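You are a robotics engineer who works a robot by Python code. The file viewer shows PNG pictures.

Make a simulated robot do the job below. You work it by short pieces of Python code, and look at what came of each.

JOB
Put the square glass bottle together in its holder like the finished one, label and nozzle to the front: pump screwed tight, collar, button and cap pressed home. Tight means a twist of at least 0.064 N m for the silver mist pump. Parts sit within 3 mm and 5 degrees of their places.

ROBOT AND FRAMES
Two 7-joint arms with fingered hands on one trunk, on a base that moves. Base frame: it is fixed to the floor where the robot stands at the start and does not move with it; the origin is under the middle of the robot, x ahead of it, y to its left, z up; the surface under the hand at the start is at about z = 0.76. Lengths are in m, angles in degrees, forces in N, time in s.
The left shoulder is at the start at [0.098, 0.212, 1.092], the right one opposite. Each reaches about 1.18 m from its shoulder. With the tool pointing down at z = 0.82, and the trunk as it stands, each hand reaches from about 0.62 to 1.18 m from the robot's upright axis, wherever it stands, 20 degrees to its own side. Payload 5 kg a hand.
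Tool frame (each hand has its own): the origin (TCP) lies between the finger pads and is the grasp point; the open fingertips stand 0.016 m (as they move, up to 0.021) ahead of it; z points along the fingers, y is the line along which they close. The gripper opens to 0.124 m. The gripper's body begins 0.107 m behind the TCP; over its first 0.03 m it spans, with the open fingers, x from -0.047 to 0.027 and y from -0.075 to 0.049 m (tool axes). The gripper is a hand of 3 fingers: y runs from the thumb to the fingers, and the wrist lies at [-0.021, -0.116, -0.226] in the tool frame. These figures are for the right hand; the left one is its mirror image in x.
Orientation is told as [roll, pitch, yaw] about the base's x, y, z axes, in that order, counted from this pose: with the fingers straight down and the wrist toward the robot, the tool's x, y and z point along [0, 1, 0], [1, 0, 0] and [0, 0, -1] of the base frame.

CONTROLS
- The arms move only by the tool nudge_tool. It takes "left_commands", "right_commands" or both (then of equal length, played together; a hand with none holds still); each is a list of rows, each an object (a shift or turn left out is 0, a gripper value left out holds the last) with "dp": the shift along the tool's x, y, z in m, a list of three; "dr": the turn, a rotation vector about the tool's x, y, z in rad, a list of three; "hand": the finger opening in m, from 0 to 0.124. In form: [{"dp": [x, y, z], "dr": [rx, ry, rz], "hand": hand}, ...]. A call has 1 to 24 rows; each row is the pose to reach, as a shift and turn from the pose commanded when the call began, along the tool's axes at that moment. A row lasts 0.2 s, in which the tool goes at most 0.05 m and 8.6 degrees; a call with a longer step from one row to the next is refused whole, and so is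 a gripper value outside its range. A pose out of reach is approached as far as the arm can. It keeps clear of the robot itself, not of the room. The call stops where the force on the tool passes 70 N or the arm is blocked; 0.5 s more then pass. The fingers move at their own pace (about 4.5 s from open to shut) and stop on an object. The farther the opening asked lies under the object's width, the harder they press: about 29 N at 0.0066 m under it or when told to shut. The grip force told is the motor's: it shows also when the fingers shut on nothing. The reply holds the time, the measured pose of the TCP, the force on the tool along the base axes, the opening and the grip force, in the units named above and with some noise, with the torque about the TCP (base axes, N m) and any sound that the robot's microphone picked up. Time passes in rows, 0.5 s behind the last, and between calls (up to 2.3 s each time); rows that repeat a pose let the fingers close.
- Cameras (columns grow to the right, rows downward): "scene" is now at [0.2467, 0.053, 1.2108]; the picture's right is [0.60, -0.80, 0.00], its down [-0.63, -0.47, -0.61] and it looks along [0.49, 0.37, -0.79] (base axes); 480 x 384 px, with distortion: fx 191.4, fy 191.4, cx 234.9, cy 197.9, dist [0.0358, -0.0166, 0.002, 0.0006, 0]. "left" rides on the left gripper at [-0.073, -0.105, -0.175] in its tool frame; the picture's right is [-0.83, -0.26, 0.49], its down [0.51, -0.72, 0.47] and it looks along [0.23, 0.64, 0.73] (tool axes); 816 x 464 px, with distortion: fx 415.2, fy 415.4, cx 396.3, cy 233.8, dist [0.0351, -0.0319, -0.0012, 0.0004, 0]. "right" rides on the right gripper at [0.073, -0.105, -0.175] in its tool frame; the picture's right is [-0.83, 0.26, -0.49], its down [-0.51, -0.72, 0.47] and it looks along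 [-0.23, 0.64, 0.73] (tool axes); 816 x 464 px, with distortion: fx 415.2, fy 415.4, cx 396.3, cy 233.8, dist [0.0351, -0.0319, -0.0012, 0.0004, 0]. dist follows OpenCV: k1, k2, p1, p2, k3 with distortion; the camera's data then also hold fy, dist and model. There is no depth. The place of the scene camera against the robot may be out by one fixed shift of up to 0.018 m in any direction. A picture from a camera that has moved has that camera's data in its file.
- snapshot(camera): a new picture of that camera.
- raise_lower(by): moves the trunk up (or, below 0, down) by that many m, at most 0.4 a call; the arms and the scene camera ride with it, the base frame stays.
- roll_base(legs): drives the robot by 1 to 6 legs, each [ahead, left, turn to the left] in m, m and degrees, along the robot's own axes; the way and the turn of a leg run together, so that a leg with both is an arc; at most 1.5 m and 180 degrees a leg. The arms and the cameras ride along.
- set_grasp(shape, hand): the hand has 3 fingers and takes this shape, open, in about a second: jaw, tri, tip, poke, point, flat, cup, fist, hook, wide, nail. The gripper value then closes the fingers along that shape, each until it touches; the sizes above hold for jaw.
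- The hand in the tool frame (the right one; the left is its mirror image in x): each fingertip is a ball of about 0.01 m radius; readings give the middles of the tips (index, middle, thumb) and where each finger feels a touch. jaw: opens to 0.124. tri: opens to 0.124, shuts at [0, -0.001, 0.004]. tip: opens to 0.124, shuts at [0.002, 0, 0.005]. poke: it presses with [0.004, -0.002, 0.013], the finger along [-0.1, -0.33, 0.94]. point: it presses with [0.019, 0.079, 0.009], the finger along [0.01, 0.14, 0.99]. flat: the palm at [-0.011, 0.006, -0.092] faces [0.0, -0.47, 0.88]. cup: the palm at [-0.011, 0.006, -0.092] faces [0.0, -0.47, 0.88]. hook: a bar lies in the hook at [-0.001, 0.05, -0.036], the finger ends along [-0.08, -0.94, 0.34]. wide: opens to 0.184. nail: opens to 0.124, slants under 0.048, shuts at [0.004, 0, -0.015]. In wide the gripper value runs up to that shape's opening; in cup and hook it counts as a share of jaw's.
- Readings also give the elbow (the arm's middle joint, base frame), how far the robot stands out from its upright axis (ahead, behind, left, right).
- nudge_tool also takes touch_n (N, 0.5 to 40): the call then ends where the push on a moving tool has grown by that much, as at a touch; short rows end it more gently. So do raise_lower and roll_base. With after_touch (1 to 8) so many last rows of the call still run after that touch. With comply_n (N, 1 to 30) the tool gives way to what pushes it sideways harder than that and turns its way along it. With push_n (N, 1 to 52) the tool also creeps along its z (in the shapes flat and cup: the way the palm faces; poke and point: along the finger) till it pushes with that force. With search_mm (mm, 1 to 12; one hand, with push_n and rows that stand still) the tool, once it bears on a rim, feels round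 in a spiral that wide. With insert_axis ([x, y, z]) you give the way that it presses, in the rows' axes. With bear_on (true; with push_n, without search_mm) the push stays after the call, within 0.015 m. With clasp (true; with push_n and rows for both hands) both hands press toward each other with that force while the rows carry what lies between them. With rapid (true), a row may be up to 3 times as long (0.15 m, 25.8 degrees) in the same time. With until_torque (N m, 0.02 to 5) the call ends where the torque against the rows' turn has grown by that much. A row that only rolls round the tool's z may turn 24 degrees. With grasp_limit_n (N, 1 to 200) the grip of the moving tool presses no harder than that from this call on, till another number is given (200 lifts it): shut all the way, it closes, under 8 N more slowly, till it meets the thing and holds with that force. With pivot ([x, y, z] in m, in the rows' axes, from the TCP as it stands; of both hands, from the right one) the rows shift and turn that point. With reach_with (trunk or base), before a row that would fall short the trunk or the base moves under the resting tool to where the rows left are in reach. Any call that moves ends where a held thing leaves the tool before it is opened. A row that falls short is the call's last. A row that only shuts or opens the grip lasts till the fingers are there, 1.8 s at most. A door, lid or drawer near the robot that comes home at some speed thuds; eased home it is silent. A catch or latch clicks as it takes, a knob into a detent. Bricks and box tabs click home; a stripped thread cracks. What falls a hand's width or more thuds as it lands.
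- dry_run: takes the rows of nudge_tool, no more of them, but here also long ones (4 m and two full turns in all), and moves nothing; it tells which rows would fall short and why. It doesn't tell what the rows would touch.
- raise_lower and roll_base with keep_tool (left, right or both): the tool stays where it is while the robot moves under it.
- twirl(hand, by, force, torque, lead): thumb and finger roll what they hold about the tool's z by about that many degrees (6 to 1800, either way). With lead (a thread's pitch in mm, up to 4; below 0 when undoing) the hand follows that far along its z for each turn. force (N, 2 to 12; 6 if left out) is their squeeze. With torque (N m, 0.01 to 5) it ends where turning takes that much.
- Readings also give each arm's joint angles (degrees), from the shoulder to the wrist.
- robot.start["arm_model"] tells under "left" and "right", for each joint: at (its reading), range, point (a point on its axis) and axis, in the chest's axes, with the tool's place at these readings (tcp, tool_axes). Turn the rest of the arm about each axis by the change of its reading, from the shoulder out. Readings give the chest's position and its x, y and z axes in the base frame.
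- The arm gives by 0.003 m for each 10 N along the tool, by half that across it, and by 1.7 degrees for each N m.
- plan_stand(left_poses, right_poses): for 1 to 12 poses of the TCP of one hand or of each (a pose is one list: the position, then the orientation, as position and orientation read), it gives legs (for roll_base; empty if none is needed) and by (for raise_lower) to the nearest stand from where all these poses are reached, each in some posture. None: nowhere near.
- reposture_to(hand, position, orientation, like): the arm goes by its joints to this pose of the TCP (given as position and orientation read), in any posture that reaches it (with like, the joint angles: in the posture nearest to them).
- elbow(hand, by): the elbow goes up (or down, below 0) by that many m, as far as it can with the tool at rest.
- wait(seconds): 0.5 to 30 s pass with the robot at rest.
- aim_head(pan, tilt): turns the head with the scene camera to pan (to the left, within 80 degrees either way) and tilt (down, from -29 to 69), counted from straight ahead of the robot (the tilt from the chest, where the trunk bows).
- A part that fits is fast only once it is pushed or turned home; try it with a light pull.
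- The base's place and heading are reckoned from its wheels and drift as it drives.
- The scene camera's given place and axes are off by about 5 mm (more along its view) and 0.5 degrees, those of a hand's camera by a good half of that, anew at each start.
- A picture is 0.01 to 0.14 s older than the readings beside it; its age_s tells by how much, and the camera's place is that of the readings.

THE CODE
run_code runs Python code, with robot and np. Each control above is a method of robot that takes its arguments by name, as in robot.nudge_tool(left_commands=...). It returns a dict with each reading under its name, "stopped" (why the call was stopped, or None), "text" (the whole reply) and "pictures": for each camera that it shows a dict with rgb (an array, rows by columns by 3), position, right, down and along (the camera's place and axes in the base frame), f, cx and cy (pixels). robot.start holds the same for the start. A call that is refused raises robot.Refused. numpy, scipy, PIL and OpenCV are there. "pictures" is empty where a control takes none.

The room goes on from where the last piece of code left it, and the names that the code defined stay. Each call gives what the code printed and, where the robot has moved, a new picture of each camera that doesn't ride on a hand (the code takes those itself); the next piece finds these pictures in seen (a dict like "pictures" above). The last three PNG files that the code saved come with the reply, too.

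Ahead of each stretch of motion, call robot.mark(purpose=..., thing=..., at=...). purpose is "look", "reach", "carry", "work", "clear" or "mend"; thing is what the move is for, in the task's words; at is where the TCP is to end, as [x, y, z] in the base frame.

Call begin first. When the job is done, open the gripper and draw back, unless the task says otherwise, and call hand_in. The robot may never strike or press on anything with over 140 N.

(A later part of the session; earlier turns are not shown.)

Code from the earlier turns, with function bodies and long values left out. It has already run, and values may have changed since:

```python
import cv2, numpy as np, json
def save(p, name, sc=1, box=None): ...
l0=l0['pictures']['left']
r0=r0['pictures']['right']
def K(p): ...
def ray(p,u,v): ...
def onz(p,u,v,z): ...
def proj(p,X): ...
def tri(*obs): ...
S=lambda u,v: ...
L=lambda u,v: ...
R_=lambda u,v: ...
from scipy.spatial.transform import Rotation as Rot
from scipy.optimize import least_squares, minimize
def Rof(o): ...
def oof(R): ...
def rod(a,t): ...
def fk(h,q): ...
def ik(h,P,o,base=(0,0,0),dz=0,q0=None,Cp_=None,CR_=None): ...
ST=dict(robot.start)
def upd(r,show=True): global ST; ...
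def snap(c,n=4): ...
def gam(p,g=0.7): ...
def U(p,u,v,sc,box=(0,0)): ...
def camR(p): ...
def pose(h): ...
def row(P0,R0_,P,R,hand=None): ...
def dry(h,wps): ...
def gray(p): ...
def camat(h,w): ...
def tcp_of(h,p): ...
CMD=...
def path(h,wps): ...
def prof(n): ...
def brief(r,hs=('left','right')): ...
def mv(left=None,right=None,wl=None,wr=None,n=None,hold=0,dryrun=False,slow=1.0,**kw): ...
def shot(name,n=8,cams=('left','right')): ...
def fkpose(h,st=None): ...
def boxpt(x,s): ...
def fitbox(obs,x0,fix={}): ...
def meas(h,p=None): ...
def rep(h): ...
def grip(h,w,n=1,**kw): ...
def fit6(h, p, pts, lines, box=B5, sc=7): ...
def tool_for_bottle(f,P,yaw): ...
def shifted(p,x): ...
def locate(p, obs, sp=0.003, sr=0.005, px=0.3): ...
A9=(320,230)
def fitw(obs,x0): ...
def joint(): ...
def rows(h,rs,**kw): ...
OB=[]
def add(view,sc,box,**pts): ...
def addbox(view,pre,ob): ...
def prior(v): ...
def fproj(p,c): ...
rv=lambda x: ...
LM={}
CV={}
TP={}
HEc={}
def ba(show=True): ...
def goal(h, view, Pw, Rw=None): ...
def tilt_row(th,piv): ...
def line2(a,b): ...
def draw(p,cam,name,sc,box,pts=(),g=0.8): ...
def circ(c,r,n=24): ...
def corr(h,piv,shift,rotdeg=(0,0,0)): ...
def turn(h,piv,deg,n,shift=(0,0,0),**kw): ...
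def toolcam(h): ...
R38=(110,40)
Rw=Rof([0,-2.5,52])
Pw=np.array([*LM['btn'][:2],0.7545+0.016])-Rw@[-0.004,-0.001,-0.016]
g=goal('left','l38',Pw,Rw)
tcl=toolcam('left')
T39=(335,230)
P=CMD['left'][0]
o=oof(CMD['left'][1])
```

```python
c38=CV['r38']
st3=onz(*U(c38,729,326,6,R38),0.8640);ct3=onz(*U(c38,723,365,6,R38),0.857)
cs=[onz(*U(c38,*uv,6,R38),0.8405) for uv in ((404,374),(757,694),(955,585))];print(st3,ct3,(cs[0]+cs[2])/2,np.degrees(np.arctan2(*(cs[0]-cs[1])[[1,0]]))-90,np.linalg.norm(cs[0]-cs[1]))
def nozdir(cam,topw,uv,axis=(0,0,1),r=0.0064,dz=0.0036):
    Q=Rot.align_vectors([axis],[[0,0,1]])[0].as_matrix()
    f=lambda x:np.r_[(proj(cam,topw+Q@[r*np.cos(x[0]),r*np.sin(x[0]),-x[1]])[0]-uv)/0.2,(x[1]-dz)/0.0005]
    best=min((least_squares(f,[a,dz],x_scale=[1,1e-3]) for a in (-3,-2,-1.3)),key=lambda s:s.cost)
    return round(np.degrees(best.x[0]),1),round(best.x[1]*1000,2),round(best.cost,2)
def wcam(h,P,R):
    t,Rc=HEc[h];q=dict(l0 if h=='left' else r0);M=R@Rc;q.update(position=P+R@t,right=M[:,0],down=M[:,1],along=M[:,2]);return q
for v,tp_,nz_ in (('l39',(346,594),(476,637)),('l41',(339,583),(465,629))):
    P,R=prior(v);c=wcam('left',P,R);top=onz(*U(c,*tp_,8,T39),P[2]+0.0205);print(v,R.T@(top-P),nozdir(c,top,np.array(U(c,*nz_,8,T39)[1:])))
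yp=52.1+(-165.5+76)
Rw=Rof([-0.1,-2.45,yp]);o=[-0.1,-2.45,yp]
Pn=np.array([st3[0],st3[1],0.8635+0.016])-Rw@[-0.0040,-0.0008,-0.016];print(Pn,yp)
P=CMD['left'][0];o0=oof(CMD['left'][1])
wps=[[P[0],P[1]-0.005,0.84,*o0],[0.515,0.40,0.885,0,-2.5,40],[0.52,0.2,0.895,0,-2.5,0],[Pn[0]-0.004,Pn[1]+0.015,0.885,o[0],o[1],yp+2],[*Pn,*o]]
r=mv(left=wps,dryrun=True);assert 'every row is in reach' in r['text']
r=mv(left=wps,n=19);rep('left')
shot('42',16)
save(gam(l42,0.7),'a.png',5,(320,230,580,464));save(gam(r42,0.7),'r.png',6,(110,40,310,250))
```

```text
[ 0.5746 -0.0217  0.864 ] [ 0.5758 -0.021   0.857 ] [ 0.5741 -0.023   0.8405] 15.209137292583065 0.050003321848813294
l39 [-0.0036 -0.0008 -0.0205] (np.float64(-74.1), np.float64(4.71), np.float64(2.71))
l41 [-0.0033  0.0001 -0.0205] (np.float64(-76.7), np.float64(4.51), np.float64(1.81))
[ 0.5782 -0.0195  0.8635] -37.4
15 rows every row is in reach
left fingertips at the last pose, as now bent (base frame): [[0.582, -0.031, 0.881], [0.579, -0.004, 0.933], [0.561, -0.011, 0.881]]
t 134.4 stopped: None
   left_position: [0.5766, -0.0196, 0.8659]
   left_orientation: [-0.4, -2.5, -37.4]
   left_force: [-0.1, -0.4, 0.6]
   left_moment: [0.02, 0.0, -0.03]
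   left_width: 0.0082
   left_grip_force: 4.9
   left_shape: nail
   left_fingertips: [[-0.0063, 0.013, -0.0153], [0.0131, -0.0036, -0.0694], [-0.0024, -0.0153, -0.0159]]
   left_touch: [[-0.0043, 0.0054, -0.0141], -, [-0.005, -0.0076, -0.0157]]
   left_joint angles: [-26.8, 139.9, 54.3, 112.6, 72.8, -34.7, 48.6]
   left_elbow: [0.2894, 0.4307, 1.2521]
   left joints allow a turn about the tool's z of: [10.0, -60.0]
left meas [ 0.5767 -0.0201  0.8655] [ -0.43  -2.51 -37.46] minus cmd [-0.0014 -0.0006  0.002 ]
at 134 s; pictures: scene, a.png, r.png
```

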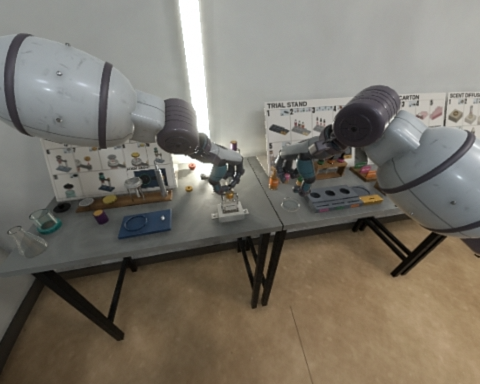

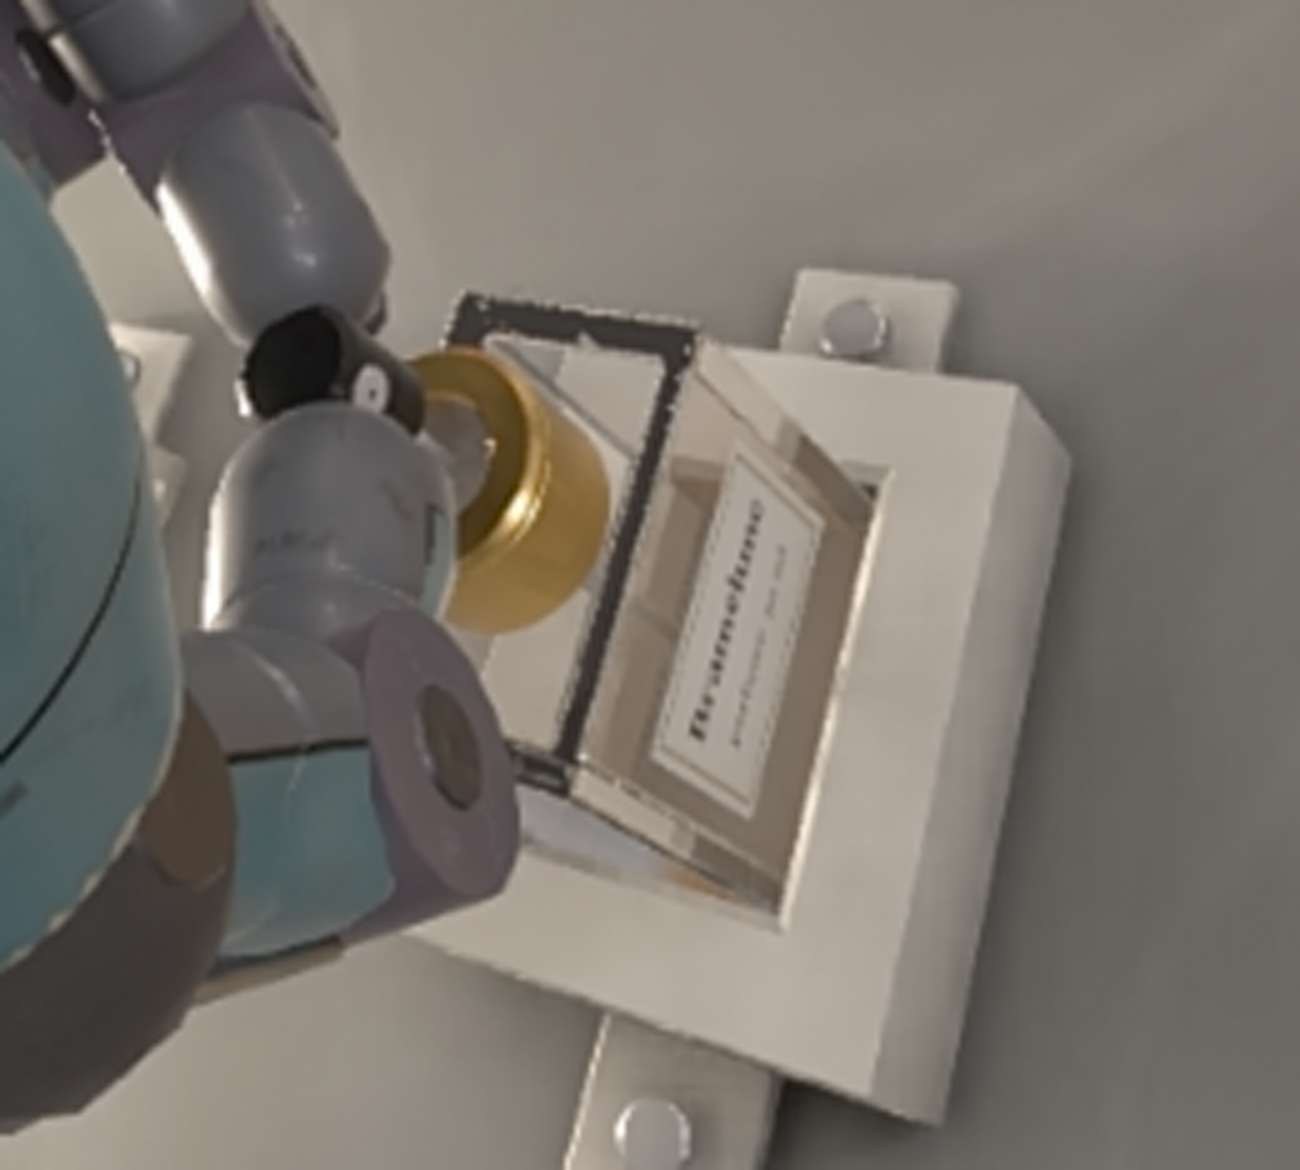

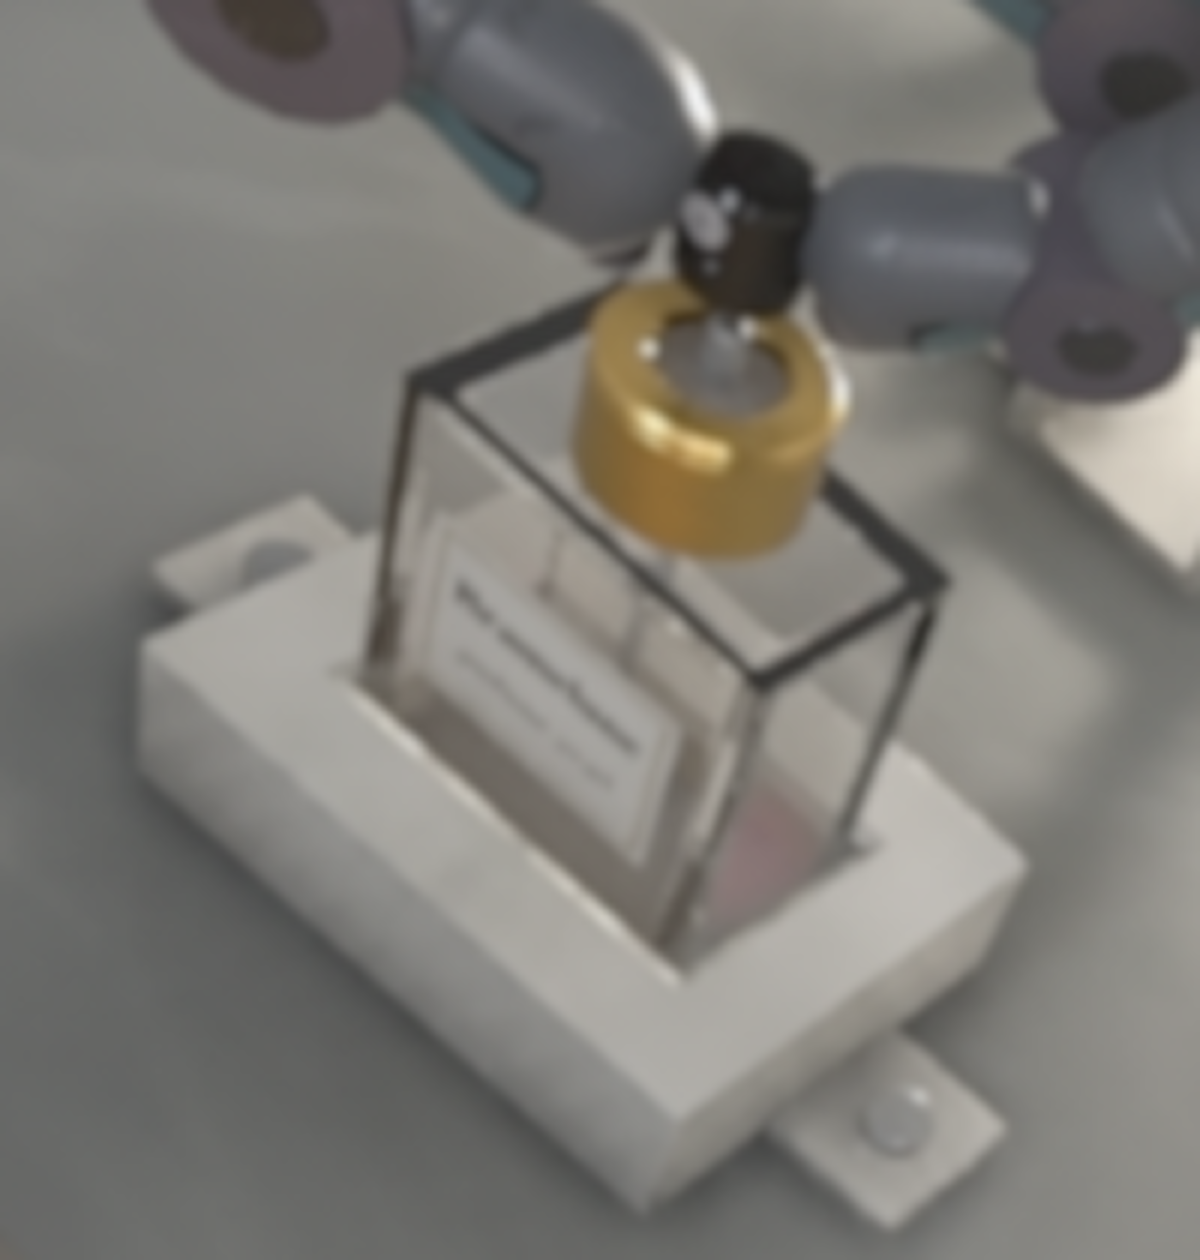

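```python
add('l42',5,A9,hNRt=(1019,383),hNRb=(1075,458),hNLt=(868,1100),hNLb=(941,1128),hR=(854,326),hL=(651,1133),b3NRt=(701,325),b3FRt=(464,287),b3NLt=(572,800))
add('r42',6,R38,hNLt=(141,642),hNLb=(134,767),hNRt=(680,1120),hNRb=(641,1220),hFRt=(1033,862),hR=(898,1116),b3NLt=(405,373),b3NRt=(758,693),b3FRt=(956,584))
add('l42',8,T39,bt42=(339,583),nz42=(470,630));add('r42',6,R38,bt42=(760,171),nz42=(705,220))
ba(False);print(TP['l42'][0],oof(TP['l42'][1]))
for k in ('b3NLt','b3NRt','b3FRt','bt42','nz42'): print(k,LM[k])
NK=(LM['b3NLt']+LM['b3FRt'])/2;d=LM['nz42']-LM['bt42'];print(NK,np.degrees(np.arctan2(d[1],d[0])),np.linalg.norm(d[:2]),d[2])
d=LM['b3NLt']-LM['b3NRt'];print('bottle yaw',np.degrees(np.arctan2(d[1],d[0]))-90);d=LM['hNLt']-LM['hNRt'];print('holder yaw',np.degrees(np.arctan2(d[1],d[0]))-90)
bt=LM['bt42']
ov=[(circ(bt,0.0058),(255,0,0)),(circ(bt-[0,0,0.0138],0.0058),(0,255,0)),([LM['nz42']],(0,0,255)),(circ([*NK[:2],0.8418],0.0122,36),(0,0,255)),(circ([*NK[:2],0.8578],0.0066),(255,0,255)),([[*NK[:2],z] for z in (0.856,0.86,0.864)],(255,255,0))]
draw(l42,CV['l42'],'a.png',14,(360,280,450,365),ov,0.6);draw(r42,CV['r42'],'b.png',16,(195,55,265,140),ov,0.6)
```

```text
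HE left [-0.2  0.2  1.2] [-0.18  0.09 -0.11] sd [0.5 0.5 1.5] right [ 2.9 -2.1 -1.6] [-0.05  0.11  0.07] sd [0.7 0.6 1.5] pre [-0.5144  1.3181 -2.721 ]
[ 0.5769 -0.02    0.865 ] [ -0.4484  -2.4593 -37.3769]
b3NLt [ 0.5526 -0.0016  0.8395]
b3NRt [ 0.565  -0.051   0.8412]
b3FRt [ 0.5953 -0.0437  0.8411]
bt42 [ 0.5732 -0.0219  0.8864]
nz42 [ 0.5668 -0.0235  0.8822]
[ 0.574  -0.0227  0.8403] -166.09659605647437 0.0066072319799671325 -0.004246541280534588
bottle yaw 14.075608762105816
holder yaw 15.048968522875882
at 134 s; pictures: a.png, b.png
```

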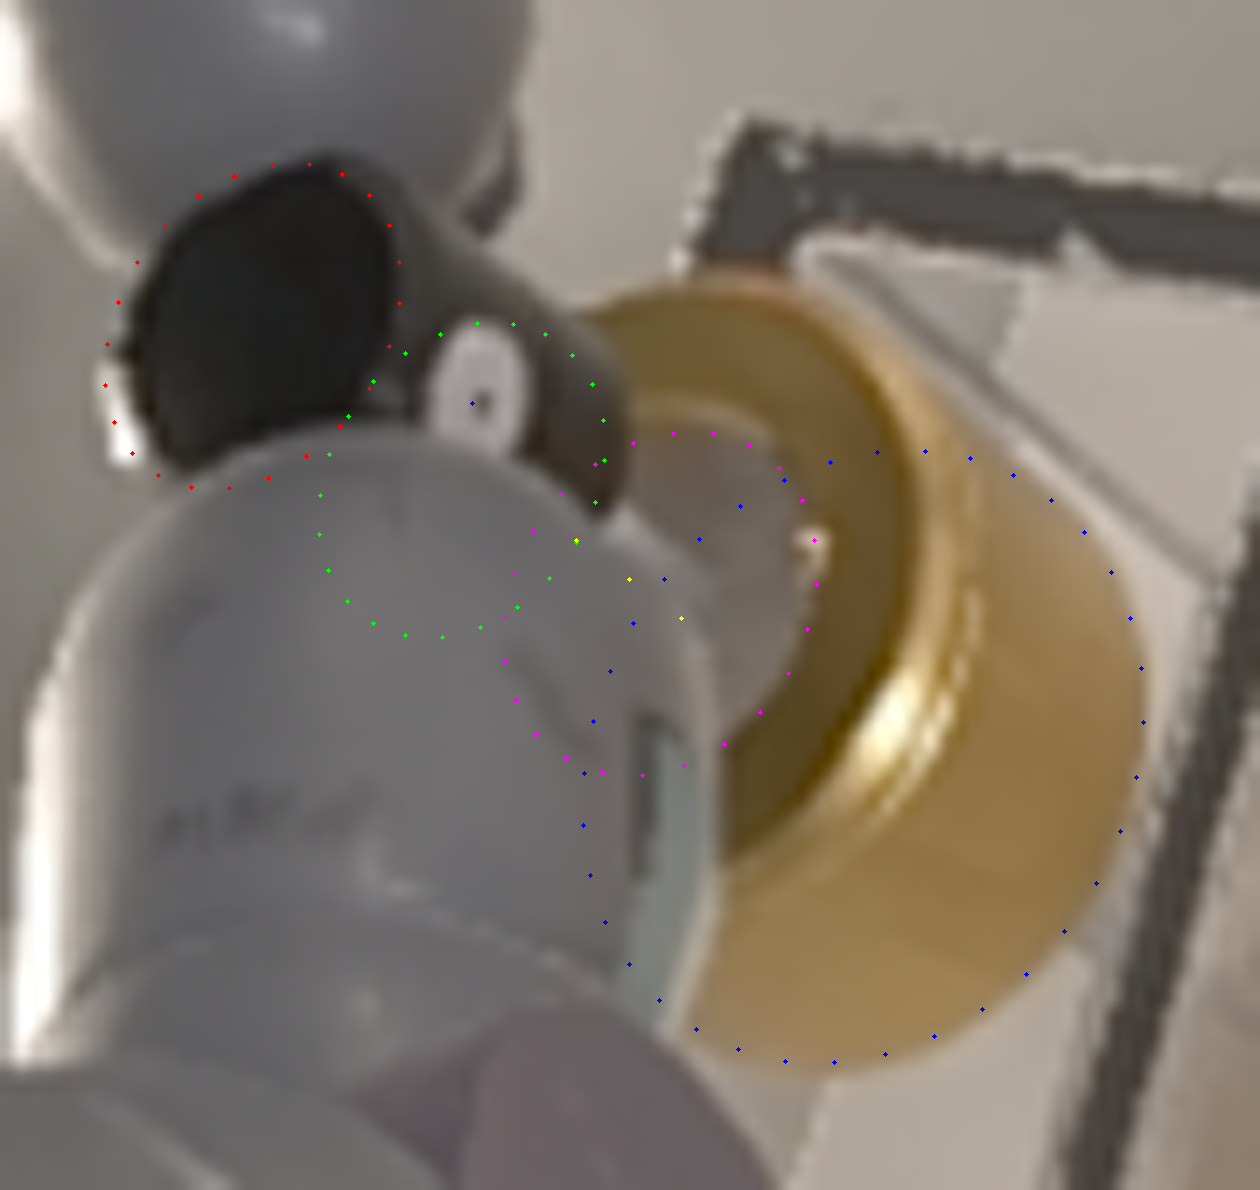

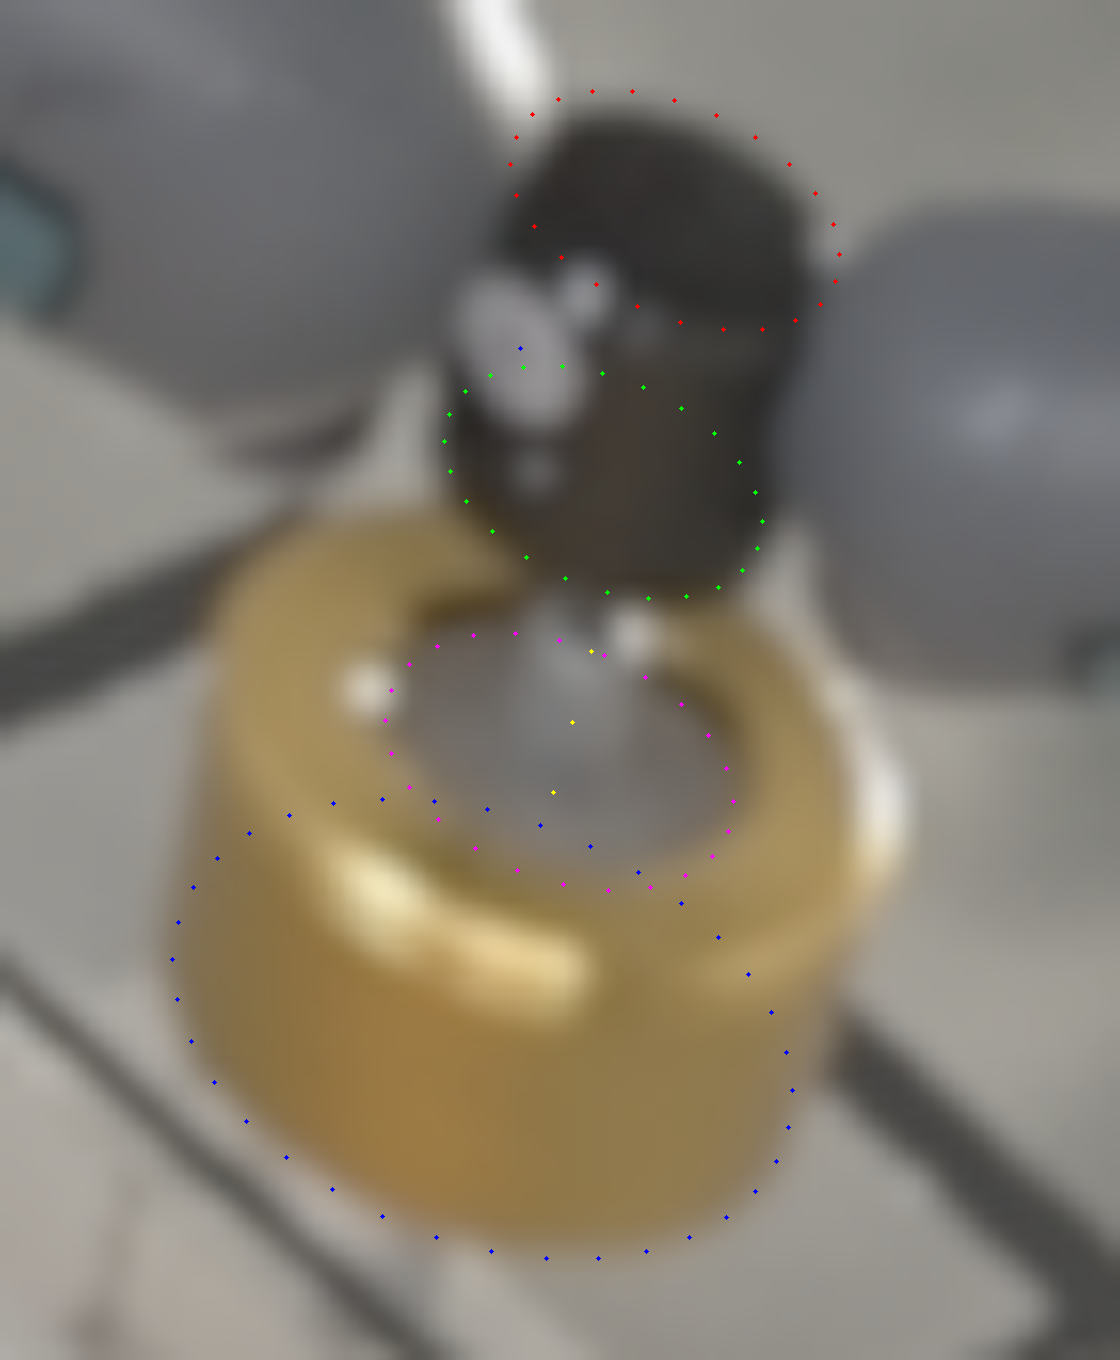

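```python
g=corr('left',LM['bt42']-[0,0,0.01],[0.0008,-0.0007,-0.0065],(0,0,0.9))
r=mv(left=g,n=3);rep('left')
shot('43',16)
def relocate(new,old,roi):
    # camera of picture `new` from the adjusted camera `old`, by tracking the holder corners
    pass
save(gam(l43,0.7),'c.png',5,(320,230,580,464))
bt=LM['bt42']+[0.0008,-0.0007,-0.0065]
ov=[(circ(bt,0.0058),(255,0,0)),(circ(bt-[0,0,0.0138],0.0059),(0,255,0)),(circ([*NK[:2],0.8418],0.0122,36),(0,0,255)),(circ([*NK[:2],0.8578],0.0066),(255,0,255))]
draw(r43,CV['r42'],'b.png',16,(195,55,265,140),ov,0.6)
```

```text
t 135.4 stopped: None
   left_position: [0.5769, -0.0199, 0.8589]
   left_orientation: [-0.4, -2.7, -36.6]
   left_force: [-0.7, -0.7, 0.6]
   left_moment: [-0.01, 0.01, -0.02]
   left_width: 0.0082
   left_grip_force: 4.9
   left_shape: nail
   left_fingertips: [[-0.0063, 0.013, -0.0153], [0.0131, -0.0036, -0.0694], [-0.0024, -0.0153, -0.0159]]
   left_touch: [[-0.0053, 0.0045, -0.0139], -, [-0.0038, -0.0072, -0.0163]]
   left_joint angles: [-28.8, 139.3, 56.1, 112.8, 70.4, -36.3, 50.1]
   left_elbow: [0.2902, 0.4377, 1.2371]
   left joints allow a turn about the tool's z of: [10.0, -60.0]
left meas [ 0.577  -0.0202  0.8593] [ -0.41  -2.73 -36.59] minus cmd [-0.0019 -0.0001  0.0023]
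at 135 s; pictures: scene, c.png, b.png
```

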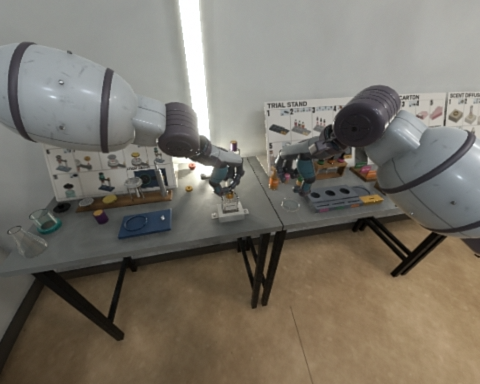

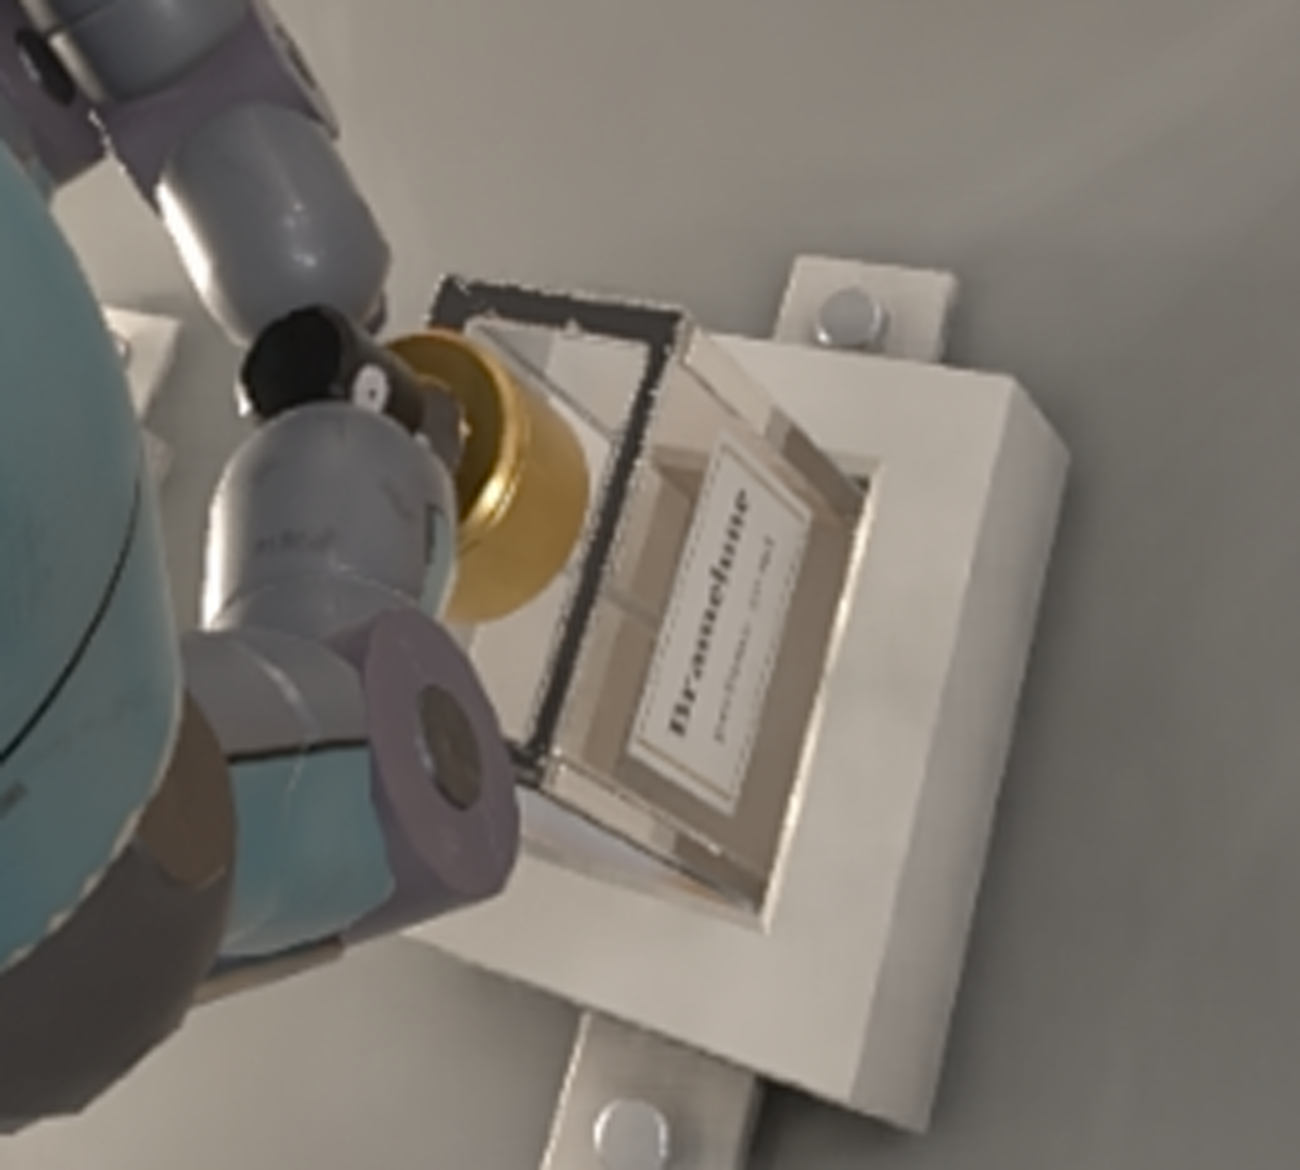

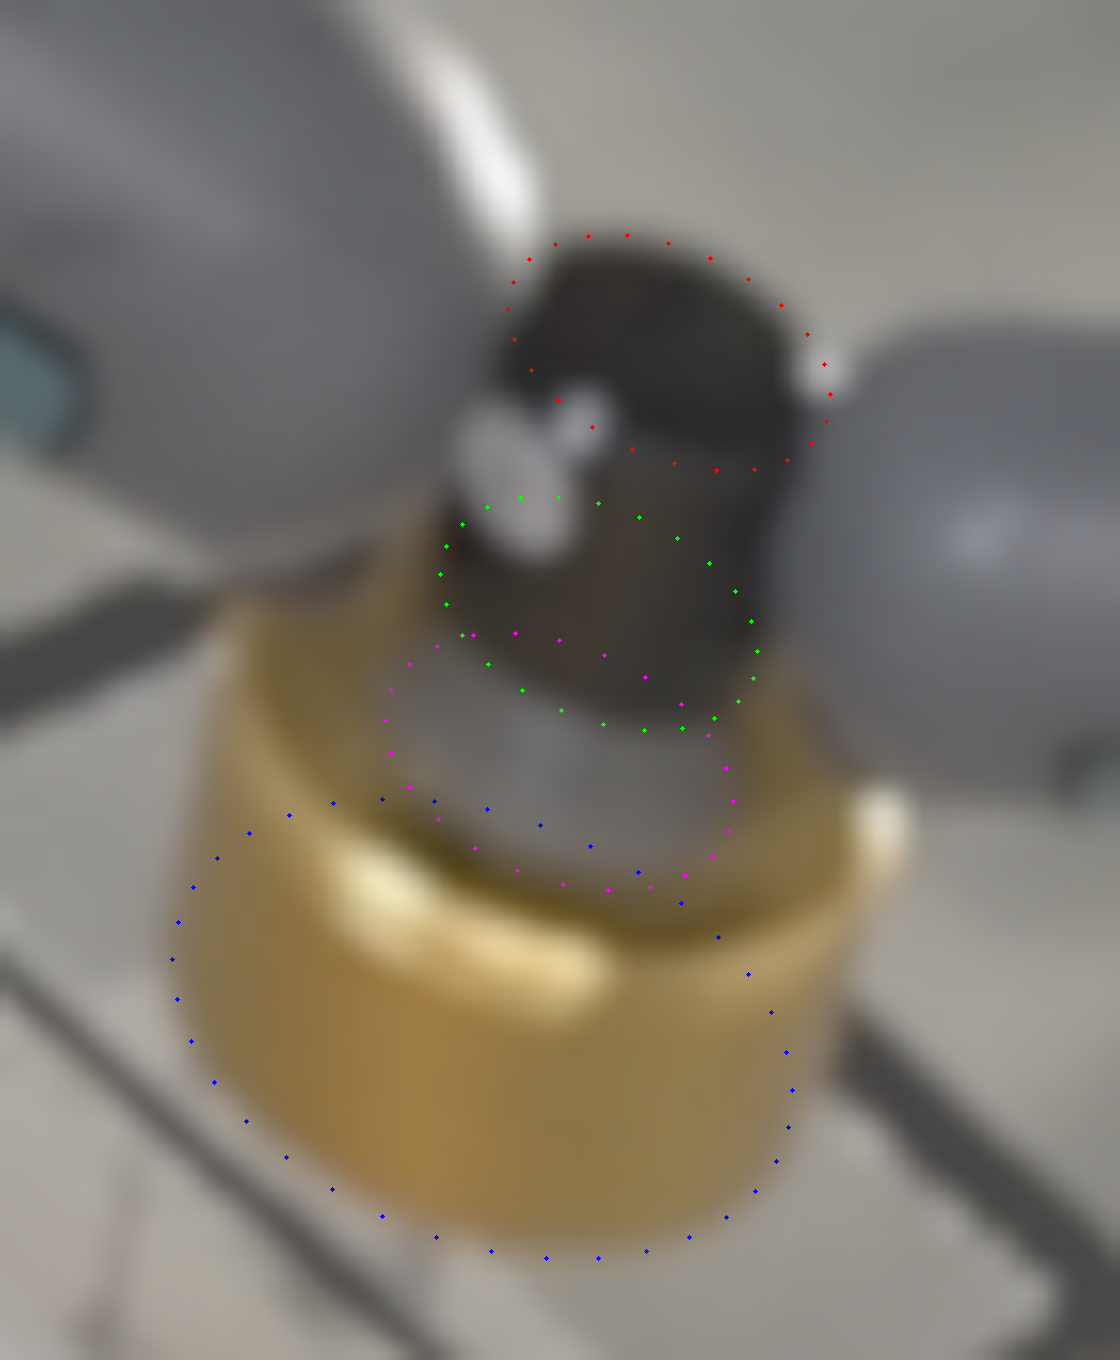

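```python
add('l43',5,A9,hNRt=(1016,375),hNRb=(1074,455),hNLt=(850,1106),hNLb=(926,1135),hR=(849,316),hL=(631,1135),b3NRt=(687,309),b3FRt=(445,268),b3NLt=(544,792))
add('l43',8,T39,bt43=(341,583),nz43=(472,629));add('r42',6,R38,bt43=(757,221),nz43=(703,270))
ba(False);print(LM['bt43'],LM['nz43'],TP['l43'][0]-TP['l42'][0]);NK=(LM['b3NLt']+LM['b3FRt'])/2;print(NK)
d=LM['nz43']-LM['bt43'];print(np.degrees(np.arctan2(d[1],d[0])))
e=NK-LM['bt43']+[0,0.0003,0];print(e)
assert np.linalg.norm(e[:2])<0.0012
P=CMD['left'][0];o=oof(CMD['left'][1])
robot.mark(purpose='work',thing='button',at=[0.577,-0.0205,0.851])
r=mv(left=[[P[0]+e[0],P[1]+e[1],P[2]-0.001,*o],[P[0]+e[0],P[1]+e[1],P[2]-0.008,*o]],n=7,touch_n=2);rep('left')
shot('44',16)
save(gam(l44,0.7),'c.png',5,(320,230,580,464));draw(r44,CV['r42'],'b.png',16,(195,55,265,140),[],0.6)
```

```text
HE left [-0.2  0.3  1.4] [-0.17  0.09 -0.11] sd [0.5 0.5 1.6] right [ 3.1 -2.2 -1.6] [-0.04  0.09  0.08] sd [0.7 0.6 1.6] pre [-0.5332  1.3866 -2.7865]
[ 0.5739 -0.0223  0.8801] [ 0.5674 -0.024   0.8759] [ 0.0009 -0.0002 -0.0063]
[ 0.5737 -0.0228  0.8405]
-164.9909219815781
[-0.0001 -0.0002 -0.0396]
t 136.7 stopped: stopped in row 4 (left hand): the force on the tool changed by as much as was asked; the commanded pose now lies on the row's line, as far along as the tool got
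   left_position: [0.5765, -0.0193, 0.858]
   left_orientation: [-0.5, -2.7, -36.7]
   left_force: [0.0, -0.9, 0.9]
   left_moment: [-0.01, 0.01, -0.03]
   left_width: 0.0082
   left_grip_force: 5.0
   left_shape: nail
   left_fingertips: [[-0.0063, 0.013, -0.0153], [0.0131, -0.0036, -0.0694], [-0.0024, -0.0153, -0.0159]]
   left_touch: [[-0.0054, 0.0048, -0.0143], -, [-0.0041, -0.0074, -0.0161]]
   left_joint angles: [-28.9, 139.3, 56.1, 112.8, 70.1, -36.1, 50.4]
   left_elbow: [0.2932, 0.4352, 1.2388]
   left joints allow a turn about the tool's z of: [10.0, -60.0]
   stopped in row 4 (left hand): the force on the tool changed by as much as was asked; the commanded pose now lies on the row's line, as far along as the tool got
left meas [ 0.577  -0.0193  0.8578] [ -0.4   -2.74 -36.69] minus cmd [ 0.0005  0.     -0.0002]
at 137 s; pictures: scene, c.png, b.png
```

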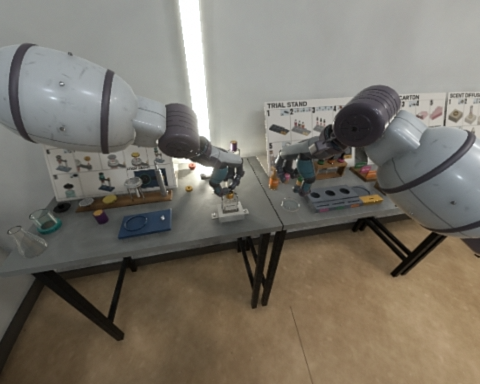

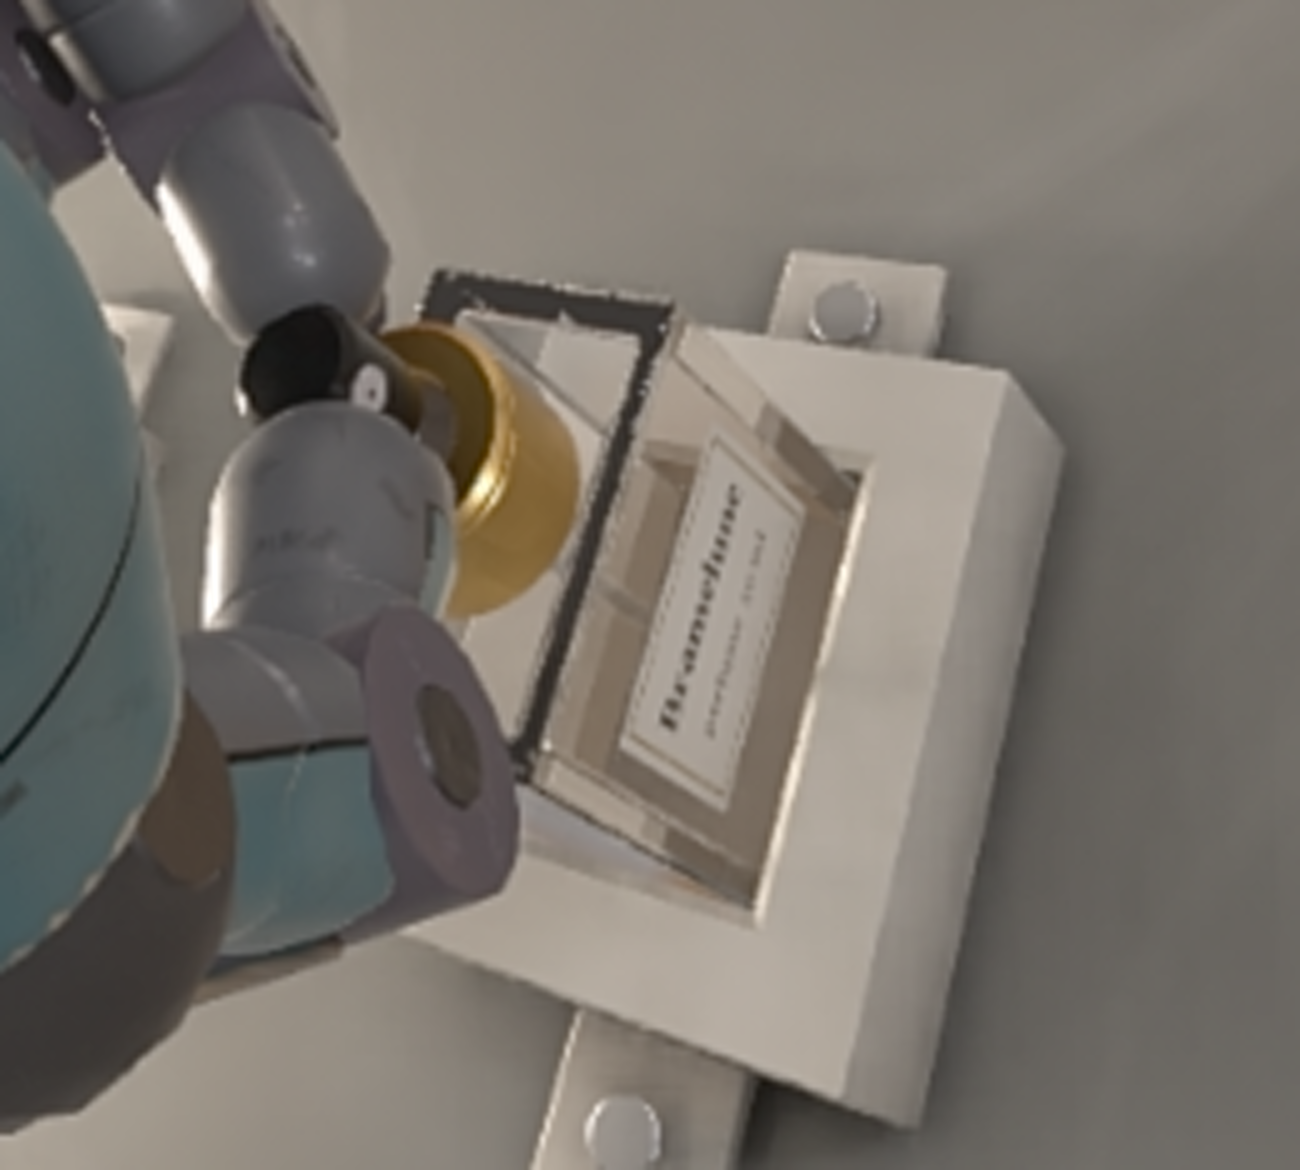

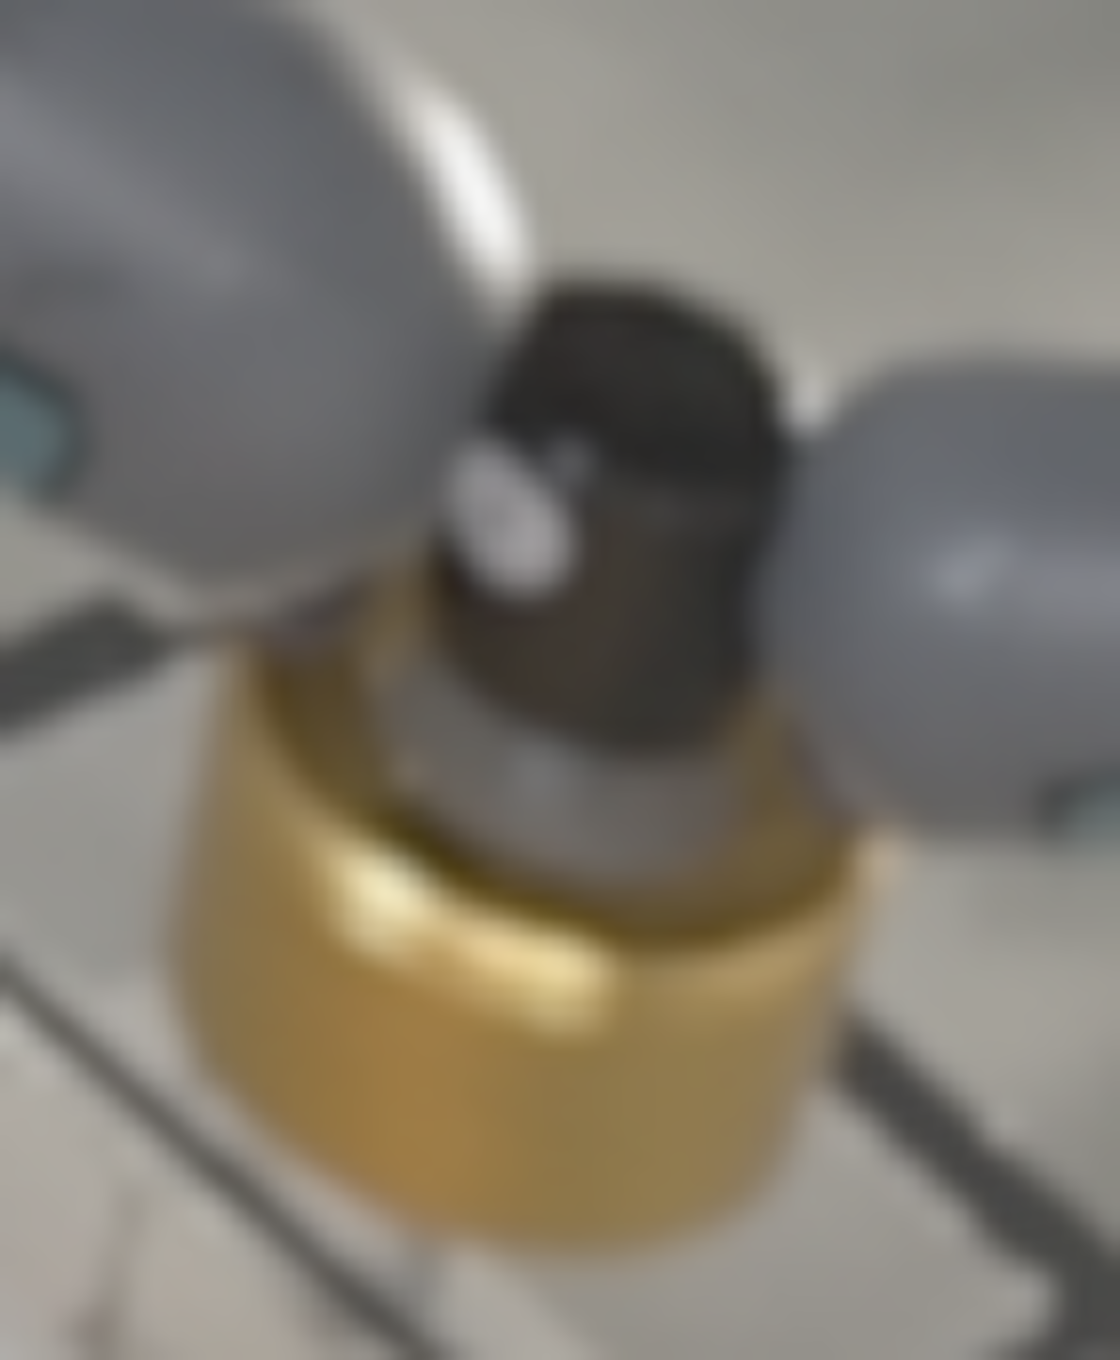

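```python
import inspect
print(ST.keys())
print(CMD['left'][0], oof(CMD['left'][1]))
```

```text
dict_keys(['stopped', 'text', 't', 'left_position', 'left_orientation', 'left_force', 'left_moment', 'left_width', 'left_grip_force', 'left_shape', 'left_fingertips', 'left_joint angles', 'left_elbow', 'right_position', 'right_orientation', 'right_force', 'right_moment', 'right_width', 'right_grip_force', 'right_shape', 'right_fingertips', 'right_joint angles', 'right_elbow', 'trunk travel left (down, up)', 'robot x, y, heading', 'stands out', 'chest position', 'chest axes', 'head pan, tilt', 'pictures', 'arm_model', "left joints allow a turn about the tool's z of", "right joints allow a turn about the tool's z of", 'left_mean force', 'left_touch', 'right_mean force', 'stopped in row 9 (left hand)', 'stopped in row 8 (right hand)', 'right_touch', 'stopped in row 2 (right hand)', 'stopped in row 12 (right hand)', 'fingers rolled', 'strokes', 'stopped in row 11 (right hand)', 'stopped in row 10 (right hand)', 'heard', 'stopped in row 10 (left hand)', 'stopped in row 4 (left hand)'])
[ 0.5765 -0.0193  0.858 ] [ -0.1   -2.45 -36.5 ]
at 137 s; pictures: none, as the robot has not moved
```

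```python
shot('45')
save(r45,'a.png',16,(195,55,265,140))
save(l45,'b.png',8,(335,230,455,340))
save(r45,'c.png',4,(110,20,350,230))
print(ST['text'])
rep('left')
```

```text
t: 136.7
left_position: [0.5765, -0.0193, 0.858]
left_orientation: [-0.5, -2.7, -36.7]
left_force: [0.0, -0.9, 0.9]
left_moment: [-0.01, 0.01, -0.03]
left_width: 0.0082
left_grip_force: 5.0
left_shape: nail
left_fingertips: [[-0.0063, 0.013, -0.0153], [0.0131, -0.0036, -0.0694], [-0.0024, -0.0153, -0.0159]]
left_touch: [[-0.0054, 0.0048, -0.0143], -, [-0.0041, -0.0074, -0.0161]]
left_joint angles: [-28.9, 139.3, 56.1, 112.8, 70.1, -36.1, 50.4]
left_elbow: [0.2932, 0.4352, 1.2388]
right_position: [0.5617, -0.1992, 0.8933]
right_orientation: [0.1, 0.5, 30.3]
right_force: [-0.2, 0.2, -0.4]
right_moment: [0.02, 0.01, -0.01]
right_width: 0.0355
right_grip_force: 0.0
right_shape: nail
right_fingertips: [[0.0043, 0.0276, -0.0141], [-0.0131, -0.0037, -0.0578], [0.0027, -0.0288, -0.0163]]
right_joint angles: [94.0, 43.1, -45.3, 113.8, 60.9, -84.5, 22.8]
right_elbow: [0.2253, -0.582, 0.9232]
left joints allow a turn about the tool's z of: [10.0, -60.0]
trunk travel left (down, up): [-0.281, 0.282]
robot x, y, heading: [-0.1771, -0.0468, -2.2]
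stands out: [0.815, 0.296, 0.593, 0.614]
chest position: [-0.0974, -0.0505, 1.1043]
chest axes: [[0.81, -0.0295, -0.5856], [0.0363, 0.9993, 0.0], [0.5852, -0.0213, 0.8106]]
head pan, tilt: [5.1, 39.9]
stopped in row 4 (left hand): the force on the tool changed by as much as was asked; the commanded pose now lies on the row's line, as far along as the tool got
left meas [ 0.577  -0.0193  0.8578] [ -0.4   -2.74 -36.69] minus cmd [ 0.0005  0.     -0.0002]
at 137 s; pictures: a.png, b.png, c.png
```

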